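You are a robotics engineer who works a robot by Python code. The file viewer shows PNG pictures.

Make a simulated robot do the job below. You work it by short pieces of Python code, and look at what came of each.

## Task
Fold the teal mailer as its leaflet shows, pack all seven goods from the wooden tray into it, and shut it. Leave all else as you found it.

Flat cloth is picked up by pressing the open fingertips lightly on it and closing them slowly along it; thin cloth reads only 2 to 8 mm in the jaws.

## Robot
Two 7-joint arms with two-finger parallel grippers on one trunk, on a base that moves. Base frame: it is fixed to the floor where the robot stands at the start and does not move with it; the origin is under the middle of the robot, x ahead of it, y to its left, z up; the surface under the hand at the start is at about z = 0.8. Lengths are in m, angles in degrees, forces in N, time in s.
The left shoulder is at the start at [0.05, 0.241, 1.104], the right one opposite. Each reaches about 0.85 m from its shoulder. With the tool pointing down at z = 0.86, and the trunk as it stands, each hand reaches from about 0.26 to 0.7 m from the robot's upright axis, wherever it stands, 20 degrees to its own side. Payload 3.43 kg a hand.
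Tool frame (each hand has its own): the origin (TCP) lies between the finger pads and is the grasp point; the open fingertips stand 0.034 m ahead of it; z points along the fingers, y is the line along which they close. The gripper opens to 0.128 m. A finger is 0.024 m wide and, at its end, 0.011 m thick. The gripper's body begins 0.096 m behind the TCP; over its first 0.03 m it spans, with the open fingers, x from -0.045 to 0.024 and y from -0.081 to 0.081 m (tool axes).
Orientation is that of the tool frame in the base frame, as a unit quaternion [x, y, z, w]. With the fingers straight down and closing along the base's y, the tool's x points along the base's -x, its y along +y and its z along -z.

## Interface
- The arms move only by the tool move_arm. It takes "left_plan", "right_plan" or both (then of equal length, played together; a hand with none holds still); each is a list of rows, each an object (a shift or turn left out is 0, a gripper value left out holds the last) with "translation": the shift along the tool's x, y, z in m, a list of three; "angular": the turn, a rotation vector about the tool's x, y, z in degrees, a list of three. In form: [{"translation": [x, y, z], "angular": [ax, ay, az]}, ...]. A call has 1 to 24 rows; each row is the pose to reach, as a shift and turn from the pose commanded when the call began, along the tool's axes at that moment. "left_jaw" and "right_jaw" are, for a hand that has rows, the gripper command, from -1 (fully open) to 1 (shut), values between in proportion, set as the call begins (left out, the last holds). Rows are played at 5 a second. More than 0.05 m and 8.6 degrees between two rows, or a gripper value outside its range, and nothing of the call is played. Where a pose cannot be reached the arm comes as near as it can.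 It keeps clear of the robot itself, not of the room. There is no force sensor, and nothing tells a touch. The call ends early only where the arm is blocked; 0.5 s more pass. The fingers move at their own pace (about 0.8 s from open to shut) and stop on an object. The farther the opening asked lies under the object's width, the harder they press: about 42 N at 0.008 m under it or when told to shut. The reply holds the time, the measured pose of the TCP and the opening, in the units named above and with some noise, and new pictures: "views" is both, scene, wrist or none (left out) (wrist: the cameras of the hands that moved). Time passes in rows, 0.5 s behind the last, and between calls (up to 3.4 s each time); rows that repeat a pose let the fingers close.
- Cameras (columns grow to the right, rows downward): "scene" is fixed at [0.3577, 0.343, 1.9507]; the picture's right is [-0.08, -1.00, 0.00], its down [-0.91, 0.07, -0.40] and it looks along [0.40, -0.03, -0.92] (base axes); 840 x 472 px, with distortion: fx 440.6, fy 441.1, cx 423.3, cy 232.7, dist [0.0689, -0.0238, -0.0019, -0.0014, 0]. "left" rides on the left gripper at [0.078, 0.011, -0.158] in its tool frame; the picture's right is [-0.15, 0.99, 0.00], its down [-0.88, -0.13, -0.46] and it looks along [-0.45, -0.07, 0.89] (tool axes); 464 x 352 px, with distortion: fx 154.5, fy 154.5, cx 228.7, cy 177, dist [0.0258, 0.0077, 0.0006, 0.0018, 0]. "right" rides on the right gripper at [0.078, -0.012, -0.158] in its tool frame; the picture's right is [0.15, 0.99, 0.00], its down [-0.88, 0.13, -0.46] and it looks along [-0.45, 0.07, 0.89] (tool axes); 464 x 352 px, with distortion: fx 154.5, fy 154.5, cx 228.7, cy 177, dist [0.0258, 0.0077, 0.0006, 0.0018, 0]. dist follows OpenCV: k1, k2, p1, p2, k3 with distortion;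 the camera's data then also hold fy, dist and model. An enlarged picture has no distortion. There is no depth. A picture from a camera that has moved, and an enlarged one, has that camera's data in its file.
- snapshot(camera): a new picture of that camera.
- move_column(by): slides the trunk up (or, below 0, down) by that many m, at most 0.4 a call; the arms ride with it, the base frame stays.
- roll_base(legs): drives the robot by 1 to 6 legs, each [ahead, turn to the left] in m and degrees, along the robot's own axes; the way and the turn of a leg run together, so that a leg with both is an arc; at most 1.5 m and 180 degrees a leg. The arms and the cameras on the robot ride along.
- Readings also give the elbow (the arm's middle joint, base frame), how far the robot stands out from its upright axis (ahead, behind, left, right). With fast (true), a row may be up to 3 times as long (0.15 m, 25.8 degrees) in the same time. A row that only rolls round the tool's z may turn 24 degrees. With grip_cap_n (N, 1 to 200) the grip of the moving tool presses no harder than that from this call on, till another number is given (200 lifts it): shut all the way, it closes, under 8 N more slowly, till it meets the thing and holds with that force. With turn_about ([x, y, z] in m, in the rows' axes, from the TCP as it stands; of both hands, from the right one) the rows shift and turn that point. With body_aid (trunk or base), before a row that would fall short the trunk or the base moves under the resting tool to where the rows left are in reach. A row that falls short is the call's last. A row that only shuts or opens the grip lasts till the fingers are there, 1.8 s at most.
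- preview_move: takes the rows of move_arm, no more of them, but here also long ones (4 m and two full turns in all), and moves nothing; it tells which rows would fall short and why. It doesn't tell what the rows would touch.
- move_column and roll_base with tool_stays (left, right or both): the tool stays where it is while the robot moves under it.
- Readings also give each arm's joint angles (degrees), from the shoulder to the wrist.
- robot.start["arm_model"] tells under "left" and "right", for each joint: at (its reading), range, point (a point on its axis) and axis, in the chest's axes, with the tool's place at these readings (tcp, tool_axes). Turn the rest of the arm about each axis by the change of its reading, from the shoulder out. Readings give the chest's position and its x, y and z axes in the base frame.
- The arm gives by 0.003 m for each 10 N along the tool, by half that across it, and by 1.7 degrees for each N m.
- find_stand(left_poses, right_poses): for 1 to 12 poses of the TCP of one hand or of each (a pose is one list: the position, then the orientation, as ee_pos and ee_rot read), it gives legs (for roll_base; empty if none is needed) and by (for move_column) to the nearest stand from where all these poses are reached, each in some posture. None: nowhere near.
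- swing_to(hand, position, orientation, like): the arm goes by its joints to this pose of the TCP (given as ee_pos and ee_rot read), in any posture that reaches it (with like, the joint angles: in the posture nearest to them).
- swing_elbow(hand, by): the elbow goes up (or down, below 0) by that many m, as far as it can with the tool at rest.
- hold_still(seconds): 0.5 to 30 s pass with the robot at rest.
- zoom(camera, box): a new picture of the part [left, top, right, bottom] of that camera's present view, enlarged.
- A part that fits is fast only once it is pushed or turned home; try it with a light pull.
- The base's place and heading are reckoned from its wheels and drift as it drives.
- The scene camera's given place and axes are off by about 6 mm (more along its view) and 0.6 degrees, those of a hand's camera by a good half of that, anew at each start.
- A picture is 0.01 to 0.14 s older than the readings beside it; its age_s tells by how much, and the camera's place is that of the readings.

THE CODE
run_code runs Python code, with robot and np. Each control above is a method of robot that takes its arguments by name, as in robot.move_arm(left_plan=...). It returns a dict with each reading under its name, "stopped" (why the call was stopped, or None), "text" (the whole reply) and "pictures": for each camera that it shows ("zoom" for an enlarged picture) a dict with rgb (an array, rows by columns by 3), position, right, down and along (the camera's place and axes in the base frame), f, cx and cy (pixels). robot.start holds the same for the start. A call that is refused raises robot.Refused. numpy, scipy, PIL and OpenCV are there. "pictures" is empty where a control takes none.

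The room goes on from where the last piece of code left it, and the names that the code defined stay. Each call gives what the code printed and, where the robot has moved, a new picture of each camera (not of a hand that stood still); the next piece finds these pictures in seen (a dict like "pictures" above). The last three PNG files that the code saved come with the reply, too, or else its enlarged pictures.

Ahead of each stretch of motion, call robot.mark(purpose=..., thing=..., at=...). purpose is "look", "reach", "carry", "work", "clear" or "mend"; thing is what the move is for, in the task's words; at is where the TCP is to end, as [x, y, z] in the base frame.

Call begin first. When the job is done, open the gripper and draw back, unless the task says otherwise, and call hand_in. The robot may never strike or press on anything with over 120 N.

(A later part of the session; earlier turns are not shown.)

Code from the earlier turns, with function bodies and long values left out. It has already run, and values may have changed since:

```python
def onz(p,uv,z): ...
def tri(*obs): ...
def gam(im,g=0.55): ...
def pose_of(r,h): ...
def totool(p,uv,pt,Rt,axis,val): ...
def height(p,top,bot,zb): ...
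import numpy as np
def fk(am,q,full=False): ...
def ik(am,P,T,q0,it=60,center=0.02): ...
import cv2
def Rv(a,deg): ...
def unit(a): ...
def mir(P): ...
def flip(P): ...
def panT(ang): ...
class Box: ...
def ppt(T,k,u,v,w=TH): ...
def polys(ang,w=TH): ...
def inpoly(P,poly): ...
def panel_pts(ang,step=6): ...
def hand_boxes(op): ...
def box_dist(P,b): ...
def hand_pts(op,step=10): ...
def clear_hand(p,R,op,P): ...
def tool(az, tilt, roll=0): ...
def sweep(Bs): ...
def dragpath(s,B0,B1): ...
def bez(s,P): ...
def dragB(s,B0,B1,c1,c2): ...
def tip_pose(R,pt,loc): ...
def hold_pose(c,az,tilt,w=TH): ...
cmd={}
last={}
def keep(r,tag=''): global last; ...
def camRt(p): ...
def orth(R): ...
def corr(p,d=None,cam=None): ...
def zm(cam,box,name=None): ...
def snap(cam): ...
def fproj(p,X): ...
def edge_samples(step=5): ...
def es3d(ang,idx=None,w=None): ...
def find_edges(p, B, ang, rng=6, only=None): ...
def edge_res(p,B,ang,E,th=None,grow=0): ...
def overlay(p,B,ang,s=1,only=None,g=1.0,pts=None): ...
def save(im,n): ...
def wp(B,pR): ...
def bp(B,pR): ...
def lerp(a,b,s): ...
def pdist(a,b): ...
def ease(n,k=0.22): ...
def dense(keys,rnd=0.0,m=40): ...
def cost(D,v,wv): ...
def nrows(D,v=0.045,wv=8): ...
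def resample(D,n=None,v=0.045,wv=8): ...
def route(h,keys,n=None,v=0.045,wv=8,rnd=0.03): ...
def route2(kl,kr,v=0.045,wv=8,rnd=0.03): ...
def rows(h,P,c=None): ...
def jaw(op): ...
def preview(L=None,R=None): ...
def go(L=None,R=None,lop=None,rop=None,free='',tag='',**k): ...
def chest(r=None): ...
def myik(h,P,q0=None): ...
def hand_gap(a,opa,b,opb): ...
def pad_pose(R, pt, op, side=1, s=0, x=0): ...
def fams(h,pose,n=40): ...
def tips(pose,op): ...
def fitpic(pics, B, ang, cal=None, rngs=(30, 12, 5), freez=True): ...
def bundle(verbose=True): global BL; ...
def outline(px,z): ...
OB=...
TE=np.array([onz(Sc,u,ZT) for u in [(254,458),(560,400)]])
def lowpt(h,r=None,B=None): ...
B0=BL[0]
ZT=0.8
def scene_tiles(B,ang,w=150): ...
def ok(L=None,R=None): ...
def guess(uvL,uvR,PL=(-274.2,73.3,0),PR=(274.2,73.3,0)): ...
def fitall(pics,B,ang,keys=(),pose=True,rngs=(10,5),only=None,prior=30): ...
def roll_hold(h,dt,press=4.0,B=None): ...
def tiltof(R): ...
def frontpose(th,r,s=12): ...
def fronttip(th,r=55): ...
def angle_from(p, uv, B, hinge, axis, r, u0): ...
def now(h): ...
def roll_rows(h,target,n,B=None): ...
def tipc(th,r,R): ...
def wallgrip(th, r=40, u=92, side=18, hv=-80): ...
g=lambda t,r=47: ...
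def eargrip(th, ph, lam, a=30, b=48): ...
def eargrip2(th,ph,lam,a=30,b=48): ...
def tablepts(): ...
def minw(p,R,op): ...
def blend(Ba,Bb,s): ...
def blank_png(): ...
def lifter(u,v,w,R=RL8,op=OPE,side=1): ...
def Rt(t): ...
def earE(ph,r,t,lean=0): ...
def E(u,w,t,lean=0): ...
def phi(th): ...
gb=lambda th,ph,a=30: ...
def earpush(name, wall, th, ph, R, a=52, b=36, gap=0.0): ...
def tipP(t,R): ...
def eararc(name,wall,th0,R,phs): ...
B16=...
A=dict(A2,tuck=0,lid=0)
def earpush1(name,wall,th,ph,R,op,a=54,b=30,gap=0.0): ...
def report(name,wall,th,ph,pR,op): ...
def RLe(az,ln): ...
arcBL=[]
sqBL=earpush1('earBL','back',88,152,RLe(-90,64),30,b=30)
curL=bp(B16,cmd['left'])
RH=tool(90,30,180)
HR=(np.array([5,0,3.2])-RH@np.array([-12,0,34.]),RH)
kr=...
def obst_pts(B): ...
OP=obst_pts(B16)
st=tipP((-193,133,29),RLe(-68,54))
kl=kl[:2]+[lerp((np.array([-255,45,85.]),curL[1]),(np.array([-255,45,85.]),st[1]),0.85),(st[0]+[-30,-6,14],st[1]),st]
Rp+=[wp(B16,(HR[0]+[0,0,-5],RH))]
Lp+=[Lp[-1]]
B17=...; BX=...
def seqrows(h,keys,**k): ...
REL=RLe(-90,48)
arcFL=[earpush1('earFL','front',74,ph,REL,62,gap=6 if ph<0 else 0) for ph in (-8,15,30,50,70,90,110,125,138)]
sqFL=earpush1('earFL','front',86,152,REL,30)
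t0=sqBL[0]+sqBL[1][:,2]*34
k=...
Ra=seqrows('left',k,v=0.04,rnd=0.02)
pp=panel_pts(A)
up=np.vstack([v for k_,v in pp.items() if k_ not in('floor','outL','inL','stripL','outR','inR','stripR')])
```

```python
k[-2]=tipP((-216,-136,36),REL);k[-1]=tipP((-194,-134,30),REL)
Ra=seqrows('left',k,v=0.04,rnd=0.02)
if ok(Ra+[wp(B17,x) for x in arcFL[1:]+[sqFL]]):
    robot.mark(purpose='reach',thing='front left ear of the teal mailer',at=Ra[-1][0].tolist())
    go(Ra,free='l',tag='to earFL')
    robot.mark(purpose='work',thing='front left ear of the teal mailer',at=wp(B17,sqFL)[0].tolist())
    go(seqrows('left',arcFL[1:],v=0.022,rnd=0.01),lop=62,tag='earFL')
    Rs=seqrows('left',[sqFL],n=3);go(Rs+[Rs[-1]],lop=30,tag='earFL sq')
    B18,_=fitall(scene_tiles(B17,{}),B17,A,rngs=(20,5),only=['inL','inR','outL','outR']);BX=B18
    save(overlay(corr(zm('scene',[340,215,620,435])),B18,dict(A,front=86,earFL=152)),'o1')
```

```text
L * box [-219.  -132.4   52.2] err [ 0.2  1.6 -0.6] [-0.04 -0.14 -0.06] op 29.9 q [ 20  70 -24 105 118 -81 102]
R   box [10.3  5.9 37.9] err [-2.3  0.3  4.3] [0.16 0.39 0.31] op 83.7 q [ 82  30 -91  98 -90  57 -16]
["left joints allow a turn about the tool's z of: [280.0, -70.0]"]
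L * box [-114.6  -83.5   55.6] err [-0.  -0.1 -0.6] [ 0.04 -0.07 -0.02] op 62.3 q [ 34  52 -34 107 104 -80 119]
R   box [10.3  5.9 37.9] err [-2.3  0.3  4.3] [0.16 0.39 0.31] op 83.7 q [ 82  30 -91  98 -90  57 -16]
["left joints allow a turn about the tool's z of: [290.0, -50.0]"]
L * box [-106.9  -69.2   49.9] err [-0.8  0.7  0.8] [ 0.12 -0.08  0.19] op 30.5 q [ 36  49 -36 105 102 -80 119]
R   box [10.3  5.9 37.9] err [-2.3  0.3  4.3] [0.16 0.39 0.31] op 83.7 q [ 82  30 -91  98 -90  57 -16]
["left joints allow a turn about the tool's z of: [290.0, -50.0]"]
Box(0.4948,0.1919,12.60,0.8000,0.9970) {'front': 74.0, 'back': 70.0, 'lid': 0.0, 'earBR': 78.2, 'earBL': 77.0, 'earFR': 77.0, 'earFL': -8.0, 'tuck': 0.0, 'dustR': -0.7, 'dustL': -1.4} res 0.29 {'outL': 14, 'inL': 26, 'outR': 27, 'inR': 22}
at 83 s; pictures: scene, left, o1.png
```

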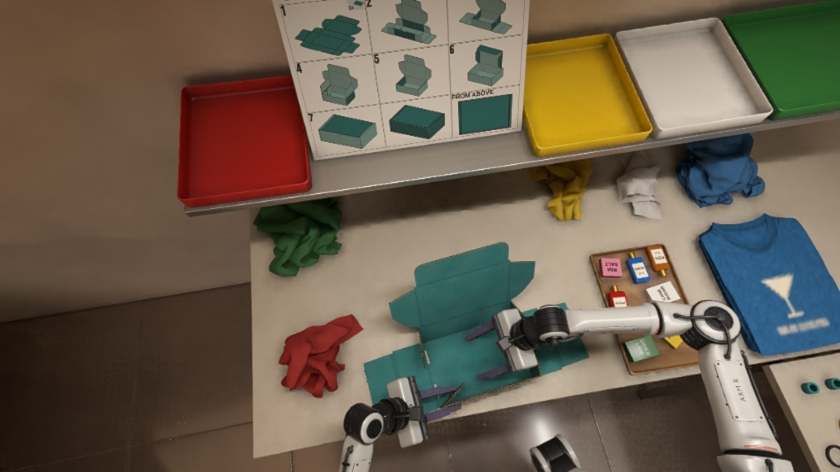

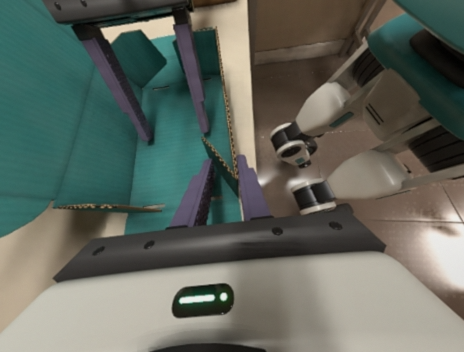

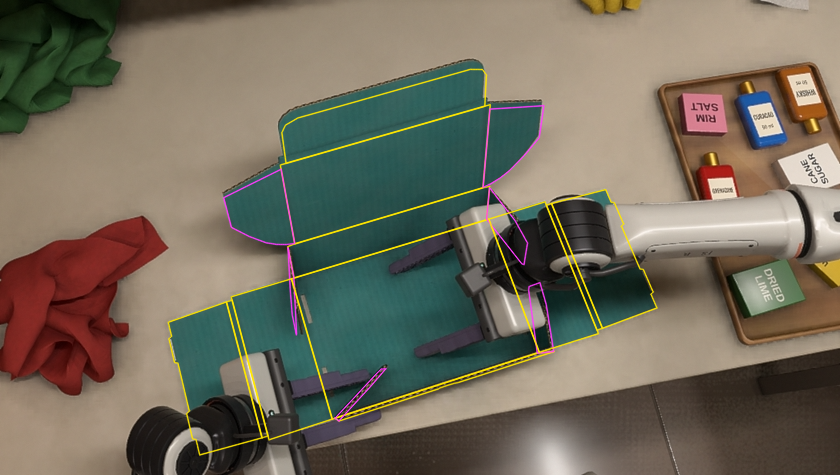

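```python
lib5='''
from scipy.optimize import minimize
def chain(q):
    a=np.radians(np.cumsum(q));D=np.stack([np.cos(a),np.sin(a)],1);Ls=np.array([73.2,6.8,73.7])
    J=np.vstack([[0,1.5],np.array([0,1.5])+np.cumsum(D*Ls[:,None],0)]);return J,D,Ls
def fingers2d(A,t,op):
    # A: pad tip corner of the outer finger; x outward, w up; t tilt outward
    t=np.radians(t);z=np.array([-np.sin(t),-np.cos(t)]);y=np.array([np.cos(t),-np.sin(t)]);A=np.array(A,float)
    return [(A,y,z),(A-y*op,-y,z)]
def contacts(q,F):
    J,D,Ls=chain(q);N=np.stack([D[:,1],-D[:,0]],1);out=[]
    for o,y,z in F:
        for c in (o,o+11*y):
            for i in (0,2):
                s=(c-J[i])@D[i];d=(c-J[i])@N[i]-1.5
                out.append((d if(0<s<Ls[i] and d>-6) else 9,s,0))
        for c in (J[3]+1.5*N[2]-D[2]*0,J[1]+1.5*N[0],J[2]+1.5*N[2]):
            a=(c-o)@y;b=(c-o)@z
            out.append((max(-a,a-11) if(b<0 and -9<a<20) else 9,b,0))
    out.append((J[3][1]-1.5*abs(D[2][0])-(3 if J[3][0]<-9.5 else 0),J[3][0],0))
    return np.array(out)[:,:2]
def sim(path,q0=(3,5,5),mu=0.4,k=(160,150,150),tf=(17,17,17),sub=6,th0=None):
    q=np.array(q0,float);k=np.array(k,float);tf=np.array(tf,float);p=np.zeros(3) if th0 is None else np.array(th0,float);res=[];P=np.array(path,float)
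    Fp=fingers2d(P[0,:2],P[0,2],P[0,3]);KC=5.
    for i in range(len(P)-1):
        for s in np.arange(1,sub+1)/sub:
            x=P[i]+(P[i+1]-P[i])*s;F=fingers2d(x[:2],x[2],x[3]);c0=contacts(q,Fp);n0=KC*np.maximum(0,-c0[:,0]);qq=q.copy()
            def E(y):
                c=contacts(y,F);J=chain(y)[0]
                return (0.5*k*np.radians(y-p)**2).sum()+(tf*np.sqrt(np.radians(y-qq)**2+1e-6)).sum()+0.5*KC*(np.minimum(0,c[:,0])**2).sum()+(mu*n0*np.sqrt((c[:,1]-c0[:,1])**2+0.01)).sum()+0.05*(J[1,1]/2+(J[2,1]+J[3,1])/2)
            q=minimize(E,q,method='Nelder-Mead',options=dict(xatol=.05,fatol=1e-3,initial_simplex=q+np.vstack([np.zeros(3),np.eye(3)*1.5]))).x
            p=np.maximum(p,0.58*(q-28));Fp=F
        c=contacts(q,F);res.append((q.copy(),KC*np.maximum(0,-c[:7,0]).sum(),KC*np.maximum(0,-c[7:14,0]).sum()))
    return res
def draw(path,res,name):
    im=np.full((420,900,3),255,np.uint8);f=lambda P:np.round(np.c_[300+P[:,0]*2.2,400-P[:,1]*2.2]).astype(np.int32)
    cv2.line(im,(0,400),(900,400),(0,0,0))
    for i,(x,(q,_,_)) in enumerate(zip(path[1:],res)):
        col=tuple(int(c) for c in cv2.applyColorMap(np.uint8([[255*i/len(res)]]),cv2.COLORMAP_TURBO)[0,0])
        cv2.polylines(im,[f(chain(q)[0])],False,col,2,cv2.LINE_AA)
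        for o,y,z in fingers2d(x[:2],x[2],x[3]): cv2.polylines(im,[f(np.array([o-z*25,o,o+11*y,o+11*y-z*25]))],False,col,1,cv2.LINE_AA)
    save(im,name)
'''
open('sim2.py','w').write(lib5);exec(lib5)
path=[(168,6,25,1),(158,7,27,1),(146,17,33,1),(130,32,40,1),(112,46,46,1),(96,56,51,1),(88,50,55,25),(80,42,55,55),(58,50,55,55),(36,54,55,55),(16,54,54,55),(5,52,48,55),(2,50,40,55),(1.5,48,32,55),(1.5,47,24,55),(1.5,46,16,55),(1.5,44,8,55),(1.5,40,0,55),(1.5,36,0,40),(1.5,33,0,25),(1.5,30,0,14),(1.5,28,0,10)]
for mu in (0.35,0.9):
    res=sim(path,mu=mu,sub=10)
    for x,(q,fa,fb) in zip(path[1:],res): print(x,np.round(q),round(q[1]+q[2]),round(fa,1),round(fb,1))
    draw(path,res,'sim%d'%(mu*10))
print(B18.b(TE))
```

```text
(158, 7, 27, 1) [4. 4. 4.] 9 0.0 0.7
(146, 17, 33, 1) [11.  5.  5.] 10 0.0 0.7
(130, 32, 40, 1) [16.  8.  7.] 16 0.0 0.6
(112, 46, 46, 1) [21. 11. 10.] 21 0.0 0.6
(96, 56, 51, 1) [30. 12. 10.] 22 0.0 1.1
(88, 50, 55, 25) [44. 12. 10.] 22 0.0 1.4
(80, 42, 55, 55) [61. 12. 10.] 23 0.0 1.3
(58, 50, 55, 55) [73. 13. 11.] 24 0.0 1.3
(36, 54, 55, 55) [84. 14. 11.] 25 0.0 1.5
(16, 54, 54, 55) [94. 16. 12.] 28 0.0 1.5
(5, 52, 48, 55) [102.  19.  14.] 33 0.0 2.3
(2, 50, 40, 55) [110.  19.  14.] 34 0.0 2.7
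(1.5, 48, 32, 55) [117.  20.  14.] 34 0.0 3.1
(1.5, 47, 24, 55) [123.  20.  14.] 34 0.0 3.3
(1.5, 46, 16, 55) [129.  25.  14.] 39 0.0 9.3
(1.5, 44, 8, 55) [129.  58.  17.] 75 0.0 11.8
(1.5, 40, 0, 55) [125.  74.  31.] 105 0.0 8.3
(1.5, 36, 0, 40) [90. 76. 59.] 134 1.3 2.1
(1.5, 33, 0, 25) [90. 76. 72.] 148 2.5 2.7
(1.5, 30, 0, 14) [90. 79. 82.] 161 2.9 3.0
(1.5, 28, 0, 10) [90. 83. 83.] 166 2.2 3.0
(158, 7, 27, 1) [3. 4. 5.] 9 0.0 1.5
(146, 17, 33, 1) [-0. 14. 14.] 29 0.0 1.9
(130, 32, 40, 1) [ 8. 15. 15.] 30 0.0 0.7
(112, 46, 46, 1) [17. 15. 15.] 30 0.0 0.8
(96, 56, 51, 1) [27. 16. 15.] 31 0.0 1.4
(88, 50, 55, 25) [41. 16. 15.] 31 0.0 2.0
(80, 42, 55, 55) [58. 17. 15.] 32 0.0 1.0
(58, 50, 55, 55) [71. 17. 15.] 32 0.0 1.1
(36, 54, 55, 55) [82. 17. 15.] 32 0.0 1.2
(16, 54, 54, 55) [93. 17. 15.] 32 0.0 1.3
(5, 52, 48, 55) [101.  21.  16.] 37 0.0 2.7
(2, 50, 40, 55) [104.  31.  22.] 53 0.0 3.9
(1.5, 48, 32, 55) [106.  44.  26.] 69 0.0 4.4
(1.5, 47, 24, 55) [109.  54.  29.] 83 0.0 4.8
(1.5, 46, 16, 55) [112.  63.  34.] 96 0.0 5.0
(1.5, 44, 8, 55) [117.  72.  39.] 111 0.0 5.1
(1.5, 40, 0, 55) [119.  88.  29.] 117 0.0 21.9
(1.5, 36, 0, 40) [104.  82.  51.] 132 0.0 2.6
(1.5, 33, 0, 25) [90. 86. 62.] 148 0.2 2.5
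(1.5, 30, 0, 14) [90. 86. 75.] 161 3.8 3.0
(1.5, 28, 0, 10) [90. 88. 78.] 166 2.3 2.9
[[-558.1905  -54.5711   -1.4417]
 [ 163.7312 -143.5255   -1.4417]]
at 83 s; pictures: sim3.png, sim9.png
```

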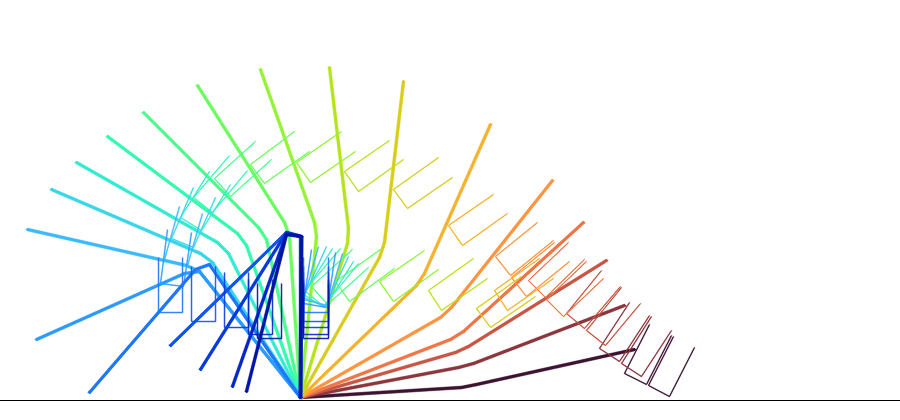

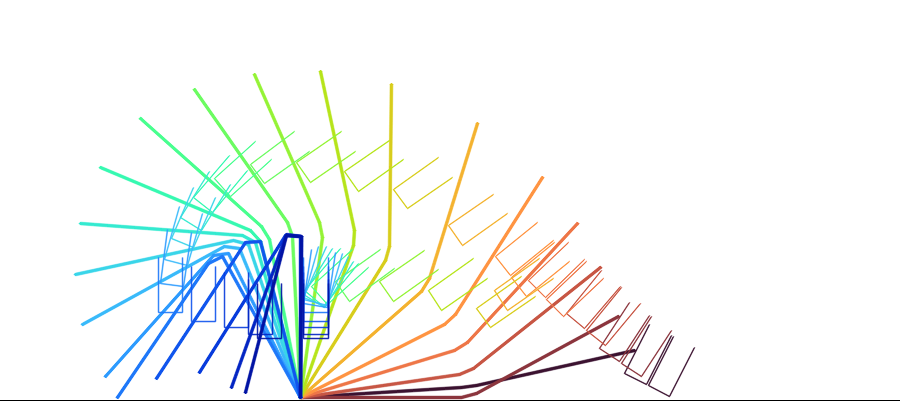

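```python
def target(th1,ka,r,t,op):
    J,D,_=chain((th1,ka/2,ka/2));n=np.array([D[2,1],-D[2,0]]);c=J[2]+D[2]*r+1.5*n
    tt=np.radians(t);y=np.array([np.cos(tt),-np.sin(tt)])
    e=-y@n   # back corner relative to the pad corner
    Bp=c+(11*y if e<0 else 0)
    return (*(Bp+y*op),t,op)
OPS=58
tg=[(22,20,52,42,1),(36,28,56,42,1),(50,38,58,42,20),(60,48,58,40,OPS),(68,59,57,36,OPS),(75,71,55,31,OPS),(81,84,53,25,OPS),(86,97,51,18,OPS),(89,109,51,11,OPS),(90,120,53,5,OPS),(90,130,58,0,OPS)]
path=[(168,6,25,1),(158,7,27,1),(147,17,32,1),(138,34,38,1)]+[target(*x) for x in tg]
path=[(max(p[0],1.5) if i>10 else p[0],)+tuple(p[1:]) for i,p in enumerate(path)]
path+=[(1.5,34,0,40),(1.5,32,0,25),(1.5,30,0,14),(1.5,28,0,10)]
for mu in (0.3,0.9):
    res=sim(path,mu=mu,sub=10)
    for x,(q,fa,fb) in zip(path[1:],res): print(np.round(x),np.round(q),round(q[1]+q[2]),round(fa,1),round(fb,1))
    draw(path,res,'sim%d'%(mu*10))
```

```text
[158   7  27   1] [4. 4. 4.] 9 0.0 0.7
[147  17  32   1] [10.  5.  5.] 10 0.0 0.6
[138  34  38   1] [16.  7.  6.] 13 0.0 0.5
[122.  58.  42.   1.] [23. 11.  9.] 20 0.0 0.6
[98. 91. 42.  1.] [38. 13. 11.] 24 0.0 0.8
[ 76. 101.  42.  20.] [52. 18. 15.] 33 0.0 0.9
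[74. 83. 40. 58.] [62. 23. 20.] 43 0.0 1.2
[49. 82. 36. 58.] [69. 30. 26.] 56 0.0 1.5
[31. 75. 31. 58.] [75. 40. 31.] 71 0.0 1.6
[10. 70. 25. 58.] [87. 43. 32.] 75 0.0 1.9
[ 4. 60. 18. 58.] [89. 53. 40.] 94 0.0 2.2
[ 4. 53. 11. 58.] [87. 61. 48.] 109 0.5 2.1
[ 5. 48.  5. 58.] [85. 66. 55.] 121 0.6 2.0
[ 6. 41.  0. 58.] [86. 70. 60.] 130 1.2 2.0
[ 2. 34.  0. 40.] [90. 73. 71.] 144 3.5 2.6
[ 2. 32.  0. 25.] [90. 79. 81.] 160 4.0 3.2
[ 2. 30.  0. 14.] [89. 83. 90.] 173 5.3 5.2
[ 2. 28.  0. 10.] [90. 86. 93.] 179 3.8 3.1
[158   7  27   1] [3. 4. 5.] 9 0.0 1.5
[147  17  32   1] [-0. 14. 14.] 29 0.0 2.1
[138  34  38   1] [ 7. 15. 14.] 29 0.0 0.5
[122.  58.  42.   1.] [18. 15. 15.] 29 0.0 0.5
[98. 91. 42.  1.] [35. 15. 15.] 29 0.0 0.7
[ 76. 101.  42.  20.] [51. 19. 17.] 36 0.0 0.8
[74. 83. 40. 58.] [61. 25. 22.] 46 0.0 1.3
[49. 82. 36. 58.] [68. 32. 27.] 59 0.0 1.5
[31. 75. 31. 58.] [73. 41. 32.] 73 0.0 1.6
[10. 70. 25. 58.] [86. 43. 33.] 77 0.0 1.7
[ 4. 60. 18. 58.] [89. 53. 40.] 93 0.0 2.1
[ 4. 53. 11. 58.] [91. 61. 45.] 106 0.0 2.2
[ 5. 48.  5. 58.] [93. 68. 50.] 118 0.0 2.3
[ 6. 41.  0. 58.] [94. 73. 55.] 128 0.0 2.2
[ 2. 34.  0. 40.] [89. 78. 66.] 144 4.7 2.6
[ 2. 32.  0. 25.] [89. 78. 82.] 160 5.0 3.2
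[ 2. 30.  0. 14.] [89. 80. 93.] 173 4.9 4.9
[ 2. 28.  0. 10.] [89. 84. 93.] 177 6.5 10.7
at 83 s; pictures: sim3.png, sim9.png
```

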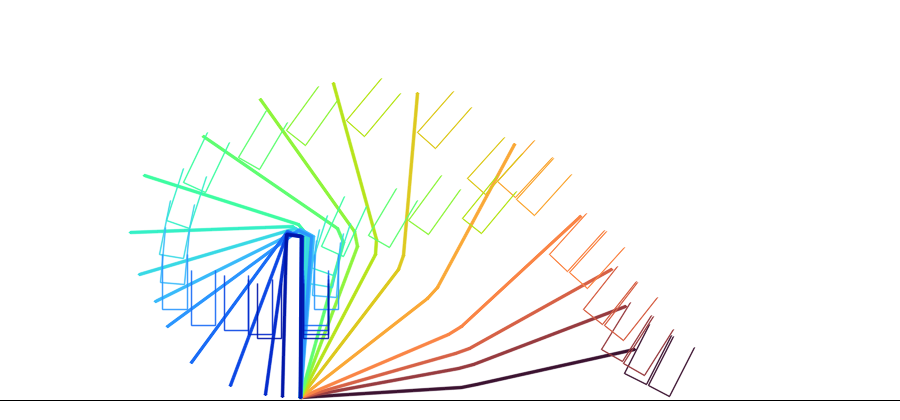

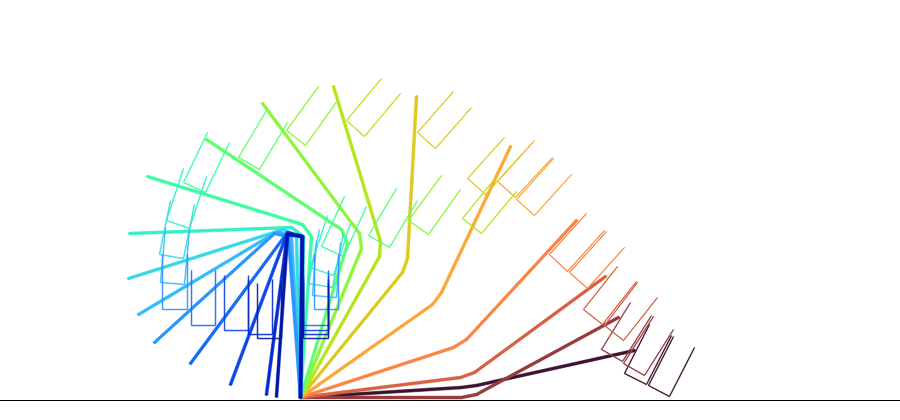

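```python
A.update(earFL=77,back=68)
def sideR(s,t,roll):
    # s=-1 left, +1 right; tilt t outward; roll 0: fingers side by side along v (camera inward), 90: one behind the other (camera near)
    return Rv((0,s,0),t)@Rv((0,0,1),s*roll)@tool(90*s,0,180)
print(sideR(-1,30,0)[:,[0,2]].T,sideR(-1,30,90)[:,[0,2]].T,sideR(1,30,90)[:,[0,2]].T)
def edgeP(s,x,w,t,v=0):
    R=sideR(s,t,0);return (np.array([s*(124+x),v,w])-R@np.array([12,0,34.]),R)
t0=sqFL[0]+sqFL[1][:,2]*34
Ra=seqrows('left',[tipP(t0+[-50,0,5],REL),tipP((-172,-66,38),RLe(-90,44))],n=4,rnd=0.02)
if ok(Ra):
    robot.mark(purpose='clear',thing='front left ear of the teal mailer',at=Ra[-1][0].tolist())
    go(Ra,free='l',tag='out')
    B19,_=fitall(scene_tiles(B18,{}),B18,A,rngs=(10,5),only=['inL','inR','outL','outR']);BX=B19
    Rb=seqrows('left',[edgeP(-1,150,30,6,-8),edgeP(-1,157,4,1.5)],rnd=0.02)+[wp(BX,edgeP(-1,157,-1.2,1.5))]
    print([clear_hand(*bp(BX,l),0,OP)[0] for l in Rb])
    if ok(Rb):
        robot.mark(purpose='reach',thing='left side wall of the teal mailer',at=Rb[-1][0].tolist())
        go(Rb,lop=0,tag='pre sideL');print(lowpt('left'))
        z=[zm('left',[170,100,290,191]),zm('left',[110,0,350,182])]
        save(np.hstack([overlay(corr(p),BX,A,g=.7,pts=tips(pose_of(last,'left'),0)) for p in z]),'o1')
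        save(overlay(corr(zm('scene',[340,215,620,435])),BX,A),'o2')
```

```text
[[ 0.866  0.     0.5  ]
 [ 0.5    0.    -0.866]] [[ 0.    -1.     0.   ]
 [ 0.5    0.    -0.866]] [[-0.    -1.     0.   ]
 [-0.5    0.    -0.866]]
L * box [-196.5  -66.1   64.1] err [-0.9 -0.1  1.6] [0.13 0.09 0.33] op 30.0 q [ 37  57 -32  98 107 -88 112]
R   box [12.   5.4 37.7] err [-2.1  0.5  4.1] [ 0.08  0.39 -0.  ] op 83.8 q [ 82  30 -91  98 -90  57 -15]
["left joints allow a turn about the tool's z of: [280.0, -60.0]"]
Box(0.4949,0.1931,12.01,0.8000,0.9970) {'front': 74.0, 'back': 68.0, 'lid': 0.0, 'earBR': 78.2, 'earBL': 77.0, 'earFR': 77.0, 'earFL': 77.0, 'tuck': 0.0, 'dustR': -0.7, 'dustL': -1.4} res 0.34 {'outL': 21, 'inL': 27, 'outR': 26, 'inR': 22}
[123.3, 119.6, 115.8, 112.8, 97.7, 77.3, 70.0, 69.9]
L * box [-295.6    0.7   33.9] err [-1.7  0.7  1.4] [ 0.08 -0.06  0.01] op 0.0 q [  60   47  -50   88   70 -104  114]
R   box [13.1  5.3 37.7] err [-2.1  0.5  4.1] [ 0.14  0.31 -0.02] op 83.8 q [ 82  30 -91  98 -90  57 -15]
["left joints allow a turn about the tool's z of: [280.0, -60.0]"]
[[-282.6727    0.7614    0.139 ]
 [-306.7369    0.7598   -0.515 ]
 [-282.6727    0.7614    0.139 ]
 [-306.7369    0.7598   -0.515 ]]
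at 87 s; pictures: scene, left, o1.png, o2.png
```

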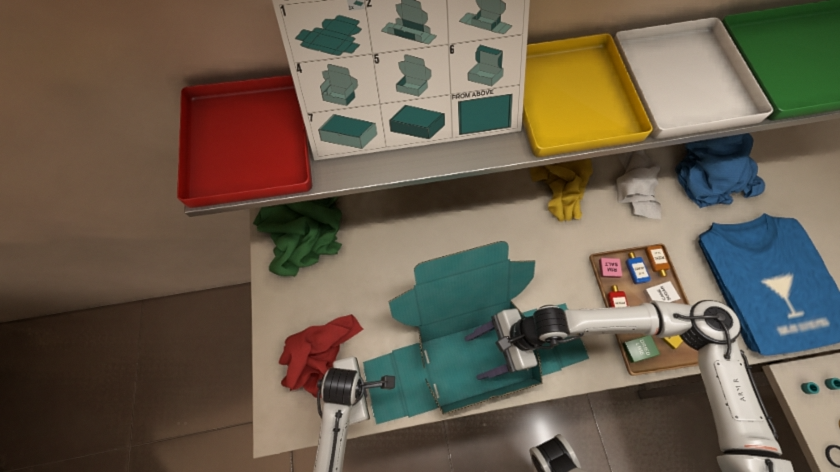

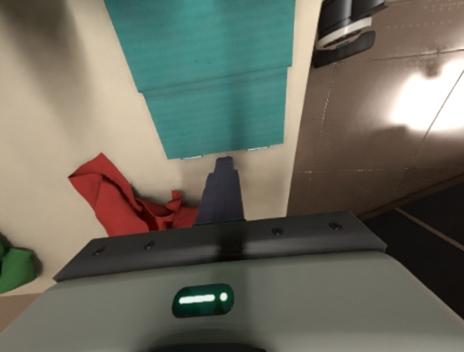

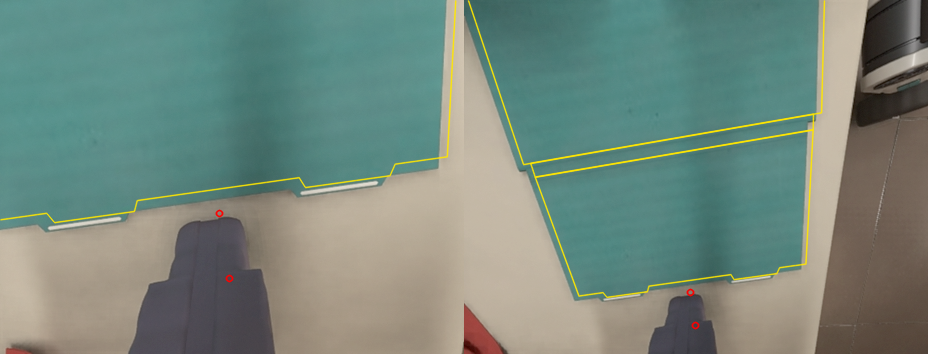

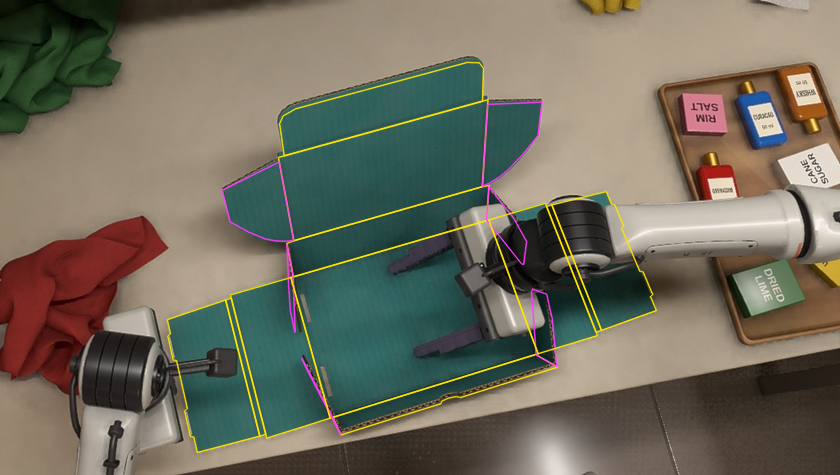

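```python
p=corr(z[0])
print('tip',BX.b(onz(p,(212,218),ZT+0.0005)),'edge',BX.b(onz(p,(209,198),ZT+0.003)),BX.b(onz(p,(439,167),ZT+0.003)))
Bl,_=fitall(z+[zm('left',[90,0,200,120]),zm('left',[230,0,340,120])],BX,A,rngs=(16,6),only=['inL','outL'])
print(BX.b(Bl.w([-274.2,0,0])))
a=now('left');print((a[0]-cmd['left'][0])*1000@BX.R)
zz=zm('left',[200,135,250,173]);save(np.hstack([overlay(corr(zz),Bl,A,g=.6,pts=tips(a,0))]),'o1')
s1=zm('scene',[350,350,430,430]);save(overlay(corr(s1),BX,A),'o2')
```

```text
tip [-284.0388    3.2063    0.5015] edge [-276.4501    2.9212    3.0091] [-276.8404  -70.4298    3.0091]
Box(0.4975,0.1966,12.05,0.8000,0.9970) {'front': 74.0, 'back': 68.0, 'lid': 0.0, 'earBR': 78.2, 'earBL': 77.0, 'earFR': 77.0, 'earFL': 77.0, 'tuck': 0.0, 'dustR': -0.7, 'dustL': -1.4} res 0.31 {'inL': 74, 'outL': 41}
[-277.1319    3.1408    0.    ]
[-3.1678  1.8152  3.1373]
at 87 s; pictures: o1.png, o2.png
```

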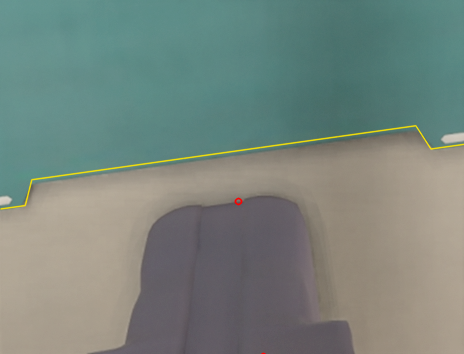

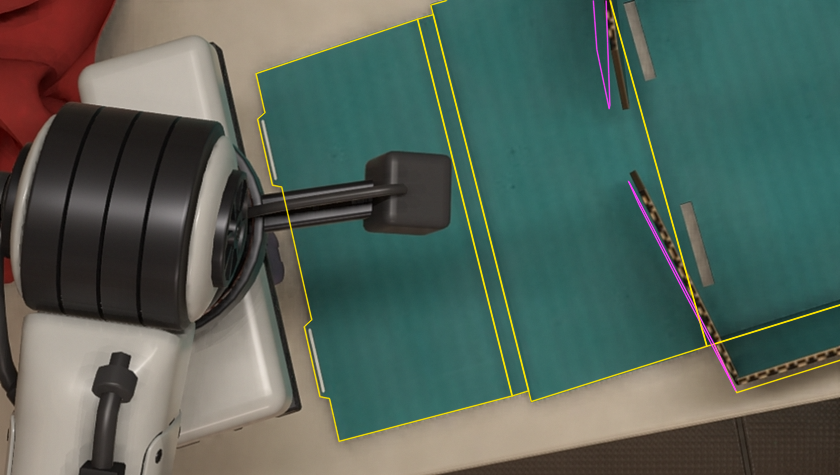

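```python
Rn=[wp(BX,edgeP(-1,x,w,t)) for x,w,t in [(151,-0.7,1.5),(147.6,-0.5,1.5),(147.3,1,1.5),(146.7,9,1.5),(144.8,19,1.5),(144.2,22,1.5),(151,22,3),(156,15,8)]]
robot.mark(purpose='work',thing='left side wall of the teal mailer',at=Rn[-1][0].tolist())
go(Rn,free='l',tag='nudgeL')
B20,_=fitall(scene_tiles(B19,{}),B19,A,rngs=(10,5),only=['inR','outR','dustL','dustR','tuck'],keys=['back'])
z=[zm('left',[140,90,300,211]),zm('left',[90,0,330,182])]
save(np.hstack([overlay(corr(p),BX,A,g=.7) for p in z]),'o1');save(overlay(corr(zm('scene',[350,350,430,430])),BX,A),'o2')
```

```text
L * box [-296.7    1.5   45.7] err [-0.1  1.4 -1.3] [ 0.11 -0.33 -0.04] op 0.0 q [  62   50  -51   85   78 -101  111]
R   box [13.9  5.2 37.9] err [-1.3  0.5  4.3] [-0.01  0.15  0.09] op 83.9 q [ 82  30 -91  98 -90  57 -15]
["left joints allow a turn about the tool's z of: [280.0, -60.0]"]
Box(0.4955,0.1911,11.95,0.8000,0.9970) {'front': 74.0, 'back': 67.5, 'lid': 0.0, 'earBR': 78.2, 'earBL': 77.0, 'earFR': 77.0, 'earFL': 77.0, 'tuck': 0.0, 'dustR': -0.7, 'dustL': -1.4} res 0.40 {'tuck': 17, 'dustL': 12, 'dustR': 11, 'outR': 24, 'inR': 23}
at 89 s; pictures: scene, left, o1.png, o2.png
```

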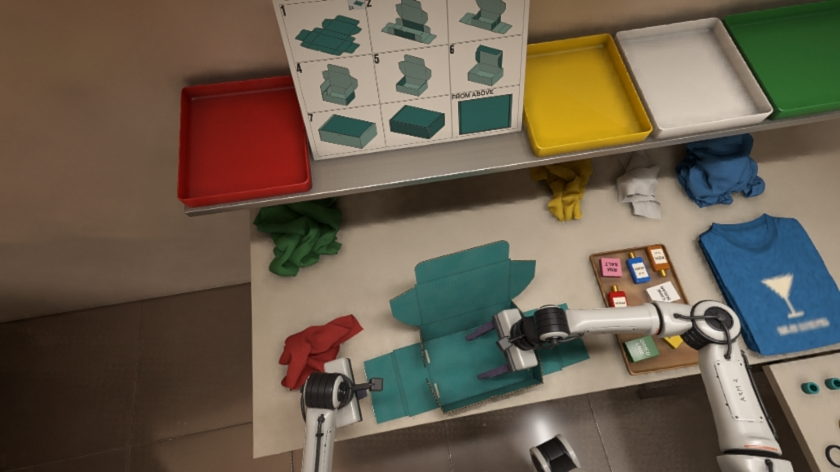

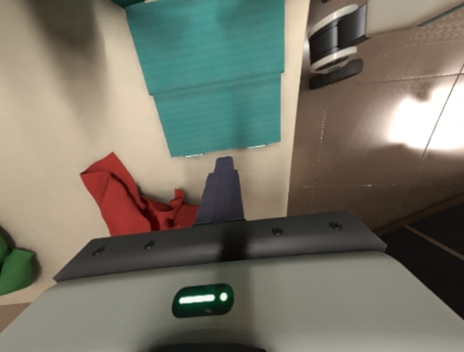

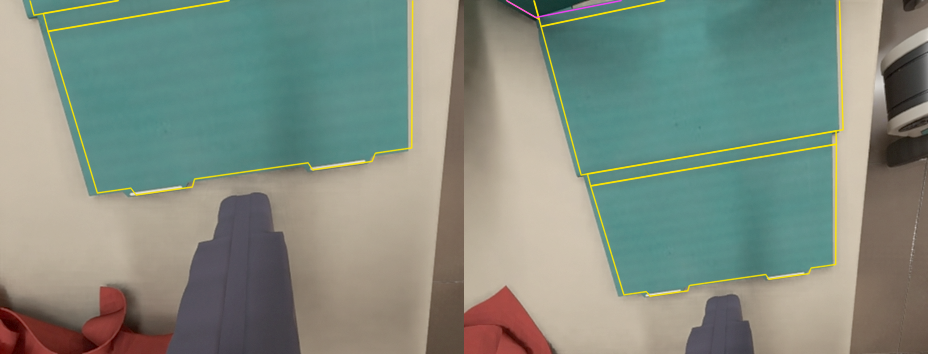

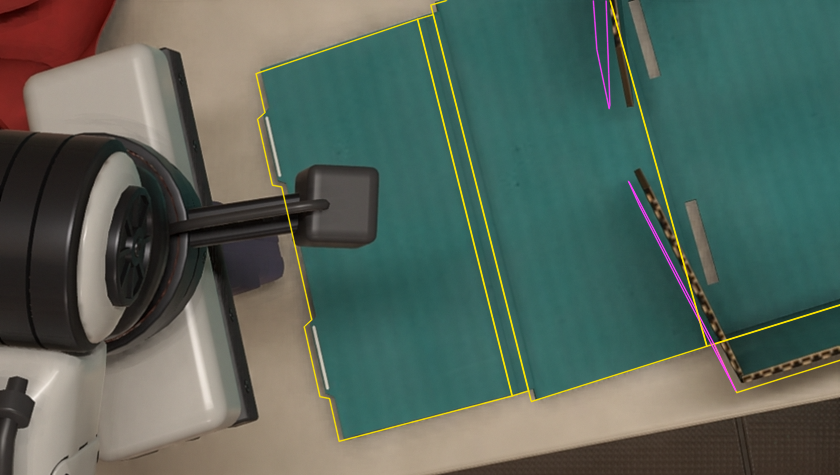

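```python
zs=z+[zm('left',[110,0,220,120]),zm('left',[230,0,340,120]),zm('left',[150,110,230,170]),zm('left',[230,100,310,160])]
Bl,Al=fitall(zs,B19,A,keys=['inL','outL'],rngs=(14,6),only=['inL','outL'])
Bl,Al=fitall(zs,B19,A,keys=['inL'],rngs=(14,6),only=['inL','outL'])
print(ppt(panT(Al),'inL',-274.2,0,0))
save(gam(np.hstack([zs[-2]['rgb'],zs[-1]['rgb']]),1.3),'o1')
```

```text
Box(0.4969,0.1944,11.95,0.8000,0.9970) {'front': 74.0, 'back': 68.0, 'lid': 0.0, 'earBR': 78.2, 'earBL': 77.0, 'earFR': 77.0, 'earFL': 77.0, 'tuck': 0.0, 'dustR': -0.7, 'dustL': -1.4, 'inL': 2.4, 'outL': -0.2} res 0.17 {'outL': 51, 'inL': 126}
Box(0.4968,0.1944,11.94,0.8000,0.9970) {'front': 74.0, 'back': 68.0, 'lid': 0.0, 'earBR': 78.2, 'earBL': 77.0, 'earFR': 77.0, 'earFL': 77.0, 'tuck': 0.0, 'dustR': -0.7, 'dustL': -1.4, 'inL': 1.8} res 0.19 {'outL': 51, 'inL': 126}
[-274.2129    0.        2.1666]
at 89 s; pictures: o1.png
```

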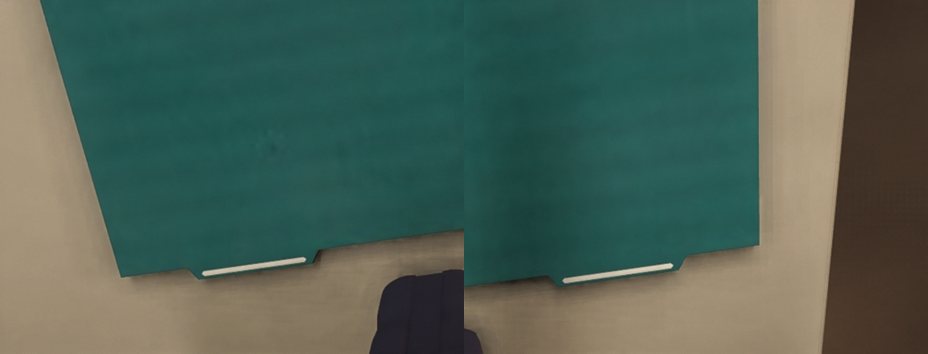

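```python
def forcmd(B,h):
    a=now(h);d=(cmd[h][0]+cmd[h][1][:,2]*0.034)-(a[0]+a[1][:,2]*0.034);print('cmd-now',np.round(d*1000@B.R,1))
    return Box(B.x+d[0],B.y+d[1],B.hd,B.z,B.sc),d[2]*1000
Bc,dz=forcmd(Bl,'left');print(Bc,B19.b(Bc.w([-274.2,0,0])))
path=[(154,5,4),(152,-0.2,2),(148.8,-0.2,2),(148.2,2.4,7),(147.4,5.5,14),(146,9,21),(143.5,14,28),(140,21,33)]
Rn=[wp(Bc,edgeP(-1,x,w,t)) for x,w,t in path]
print([minw(*edgeP(-1,x,w,t),0) for x,w,t in path],[clear_hand(*edgeP(-1,x,w,t),0,OP)[0] for x,w,t in path])
if ok(Rn):
    robot.mark(purpose='work',thing='left side wall of the teal mailer',at=Rn[-1][0].tolist())
    go(Rn,tag='wedgeL')
    z=[zm('left',[140,70,320,206]),zm('left',[90,0,330,182])]
    save(np.hstack([overlay(corr(p),Bl,dict(A,outL=6,stripL=6,inL=6),g=.7) for p in z]),'o1')
```

```text
cmd-now [ 2.4 -1.1 -0.2]
Box(0.4963,0.1918,11.94,0.8000,0.9970) [-272.6999    1.4651    0.    ]
[3.3, -1.0, -1.0, -0.5, -0.3, 0.4, 2.7, 7.9] [72.1, 74.6, 77.8, 75.9, 71.9, 61.7, 51.4, 47.4]
L * box [-294.5    1.8   44.6] err [-3.4  0.3  1.7] [ 0.01  0.2  -0.17] op 0.0 q [ 56  50 -43  71  97 -98  96]
R   box [14.1  5.2 37.9] err [-1.1  0.4  4.3] [ 0.03  0.04 -0.01] op 83.9 q [ 82  30 -91  98 -90  57 -15]
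["left joints allow a turn about the tool's z of: [260.0, -70.0]"]
at 90 s; pictures: scene, left, o1.png
```

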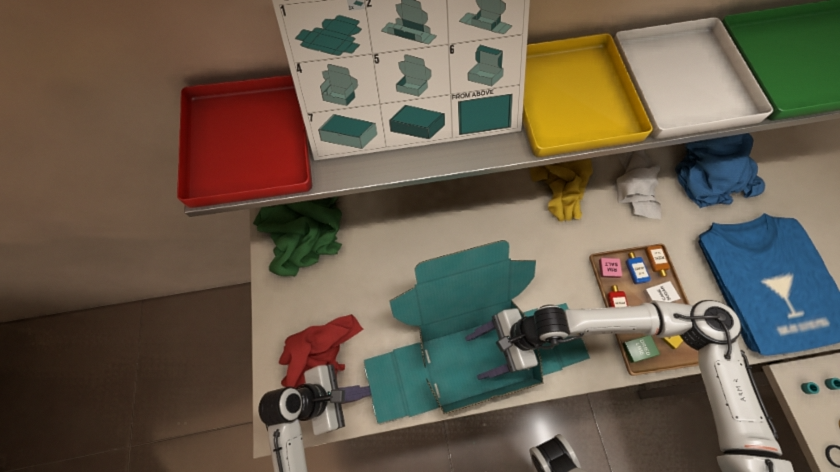

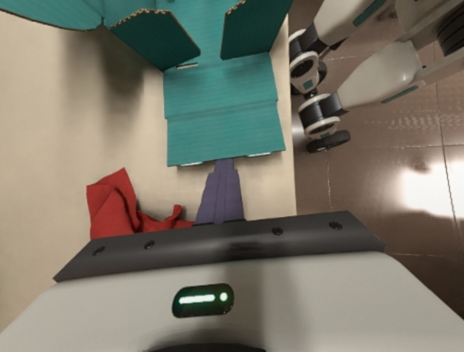

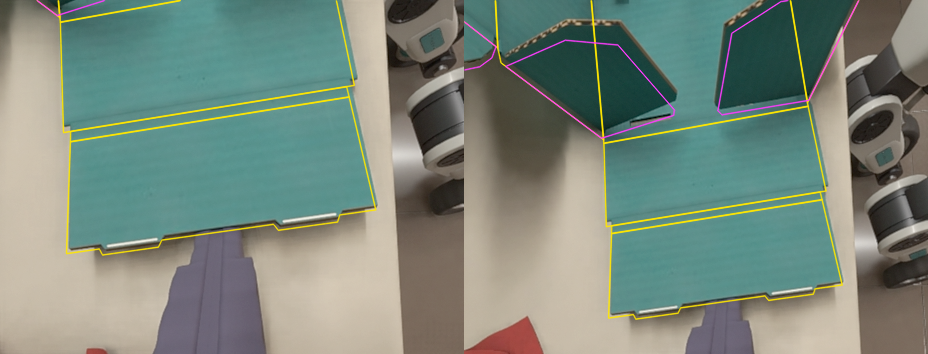

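```python
cmd['left']=lerp(cmd['left'],pose_of(last,'left'),0.7)
B21=Box(0.4960,0.1922,11.95,ZT,B0.sc);BX=B21
def cenP(s,x,w,t,roll,v=0):
    return tipP((s*(124+x),v,w),sideR(s,t,roll))
def AP(s,x,w,t,op,v=0):
    tt=np.radians(t);return cenP(s,x-op/2*np.cos(tt),w+op/2*np.sin(tt),t,90,v)
def P1(s): return [cenP(s,*a) for a in [(143,27,38,8),(130,46,42,28),(112,68,42,50),(88,90,42,72)]]+[AP(s,*target(*tg[3]))]
def P2(s): return [AP(s,*((max(p[0],2.0),)+tuple(p[1:]))) for p in [target(*x) for x in tg[4:]]]
Ra=seqrows('left',P1(-1),v=0.02,wv=8.3,rnd=0.01);print(len(Ra))
print([hand_gap(wp(BX,p),58,pose_of(last,'right'),84)[0] for p in P2(-1)])
if ok(Ra[::2]+[wp(BX,p) for p in P2(-1)]):
    robot.mark(purpose='work',thing='left side wall of the teal mailer',at=Ra[-1][0].tolist())
    go(Ra,tag='liftL')
    save(overlay(corr(snap('left')),BX,dict(A,outL=52,stripL=18,inL=15),2),'o1')
```

```text
14
[144.4, 120.3, 94.0, 75.1, 57.9, 45.0, 32.2]
L * box [-195.4    1.2  125.4] err [ 1.9  1.2 -2.2] [ 0.25  0.22 -0.14] op 0.0 q [  58   45  -37   83  101 -100   25]
R   box [13.1  4.2 37.9] err [-1.   0.4  4.3] [0.07 0.22 0.07] op 83.9 q [ 82  30 -91  98 -90  57 -15]
["left joints allow a turn about the tool's z of: [190.0, -150.0]"]
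at 94 s; pictures: scene, left, o1.png
```

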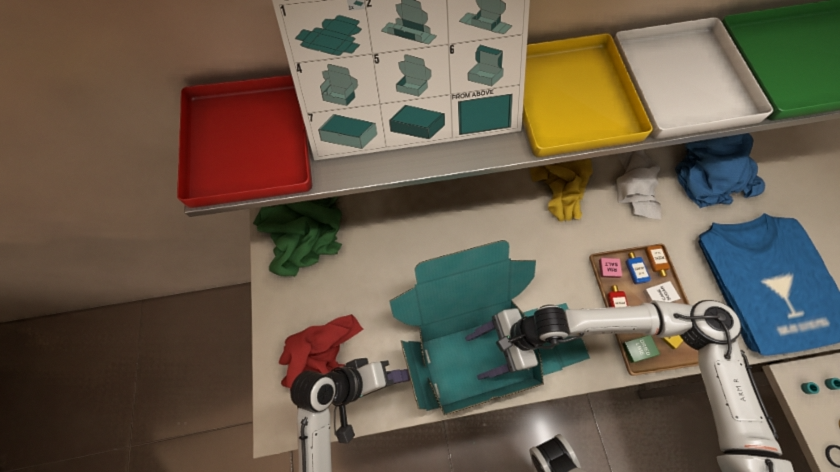

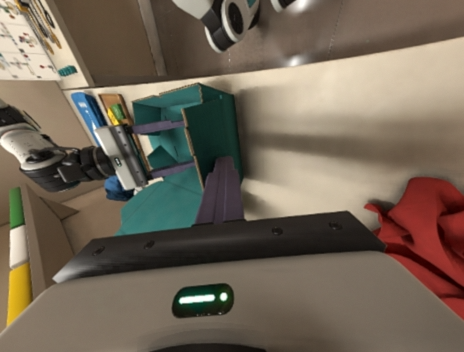

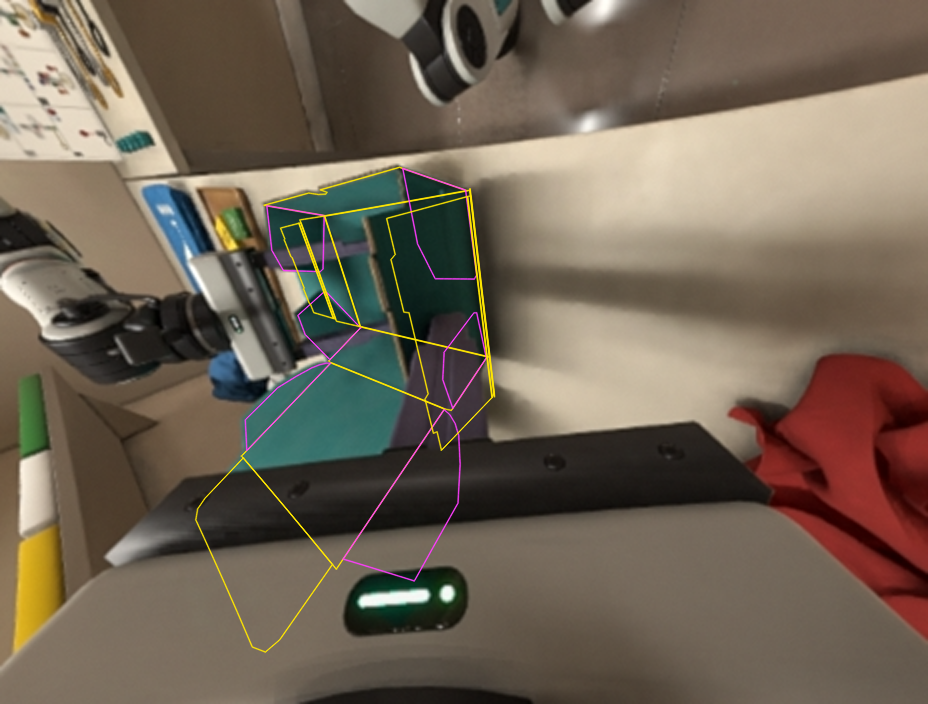

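```python
cmd['left']=lerp(cmd['left'],pose_of(last,'left'),0.4)
Ra=[cmd['left']]+seqrows('left',P2(-1),v=0.016,wv=5.5,rnd=0.005);print(len(Ra))
robot.mark(purpose='work',thing='left inner wall of the teal mailer',at=Ra[-1][0].tolist())
go(Ra,lop=OPS,tag='rollL')
AA=dict(A,outL=88,stripL=68,inL=62,earBL=92,earFL=92,front=78,back=74)
save(overlay(corr(snap('left')),BX,AA,2),'o1');save(overlay(corr(snap('right')),BX,AA,2),'o2')
```

```text
13
STOPPED stopped in row 13 (left hand): the arm was blocked; the commanded pose is now the measured one
time_s: 97.3
left_ee_pos: [0.4774, 0.2933, 0.9118]
left_ee_rot: [-0.105, 0.993, -0.055, 0.011]
left_grip_width: 0.0598
left_joint angles: [76.7, 30.6, -63.8, 93.2, 82.9, -104.3, 51.5]
left_elbow: [0.2341, 0.4801, 1.0472]
right_ee_pos: [0.5067, 0.18, 0.8384]
right_ee_rot: [0.614, 0.745, 0.166, -0.201]
right_grip_width: 0.0838
right_joint angles: [81.9, 29.7, -90.7, 97.7, -89.9, 57.1, -15.4]
right_elbow: [0.4976, -0.2332, 1.0625]
left joints allow a turn about the tool's z of: [220.0, -120.0]
trunk travel left (down, up): [-0.276, 0.125]
robot x, y, heading: [0.0619, 0.0059, 19.8]
stands out: [0.533, 0.28, 0.455, 0.436]
chest position: [0.0639, 0.0102, 1.1047]
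chest axes: [[0.9409, 0.3386, 0.0008], [-0.3386, 0.9409, 0.0002], [-0.0007, -0.0005, 1.0]]
stopped in row 13 (left hand): the arm was blocked; the commanded pose is now the measured one
at 97 s; pictures: scene, left, o1.png, o2.png
```

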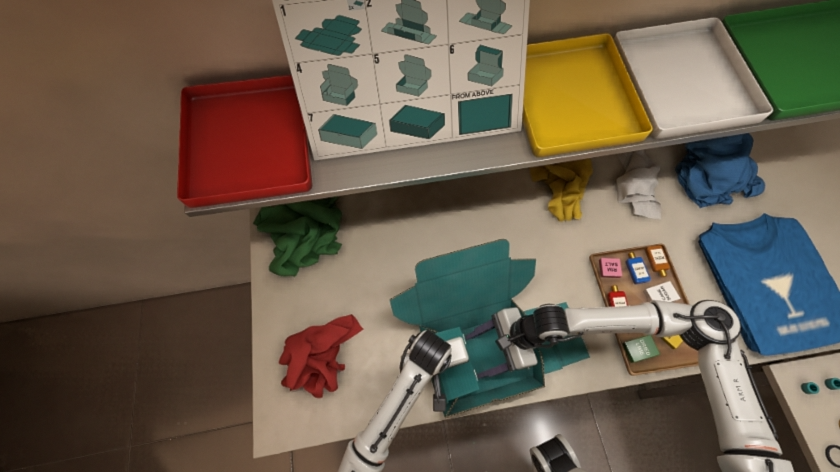

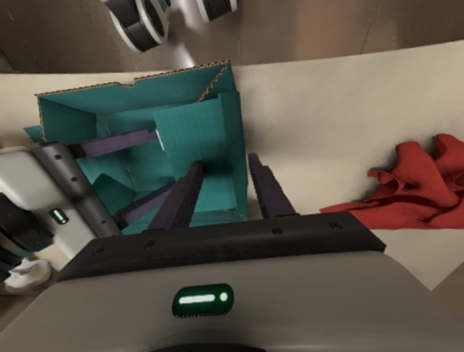

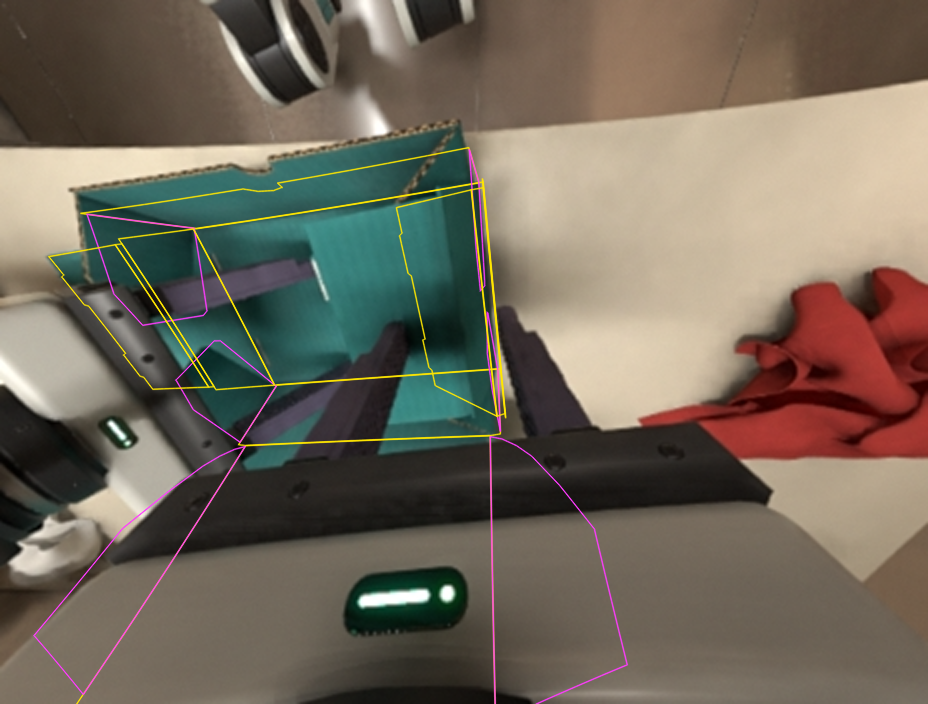

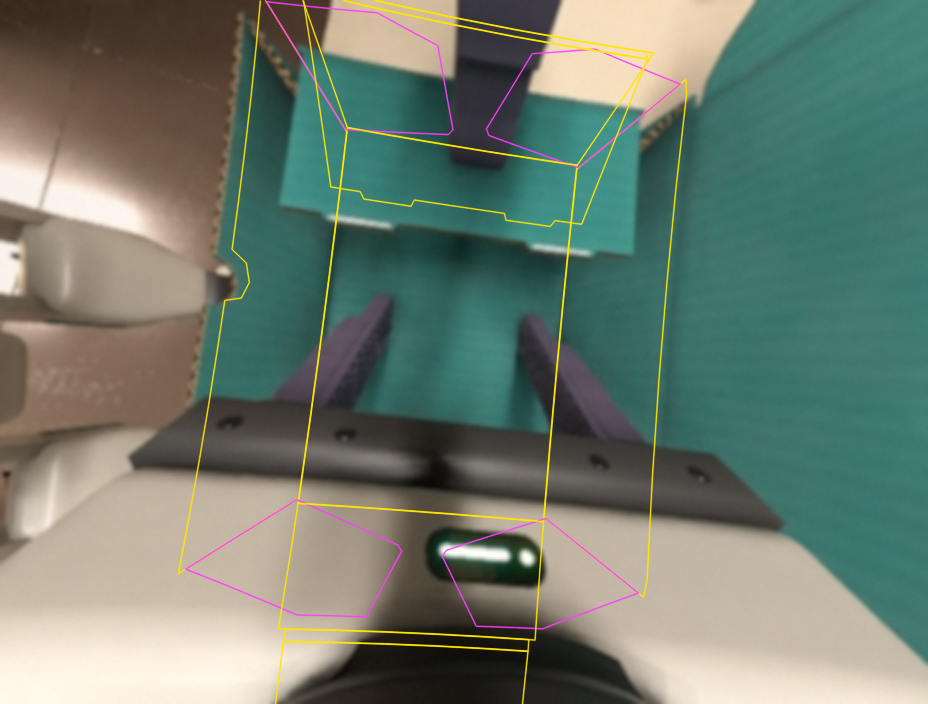

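```python
cmd['left']=pose_of(last,'left')
print(lowpt('left'))
zl=[zm('left',[130,45,280,159]),zm('left',[150,130,290,236])];zr=[zm('right',[100,0,240,106]),zm('right',[230,20,370,126])];zs=zm('scene',[400,300,560,420])
AA=dict(A,outL=105,stripL=36,inL=33,earBL=120,earFL=125,front=70,back=68)
save(np.vstack([np.hstack([gam(p['rgb'],.7) for p in zl]),np.hstack([gam(p['rgb'],.7) for p in zr])]),'o1')
save(np.vstack([np.hstack([overlay(corr(p),BX,AA,g=.7) for p in zl]),np.hstack([overlay(corr(p),BX,AA,g=.7) for p in zr])]),'o2')
save(overlay(corr(zs),BX,AA,g=.8),'o3')
```

```text
[[ -69.4345   -8.8855   81.4722]
 [ -69.4997   15.1863   81.72  ]
 [-129.0425   -8.978    74.7832]
 [-129.1077   15.0938   75.031 ]]
at 97 s; pictures: o1.png, o2.png, o3.png
```

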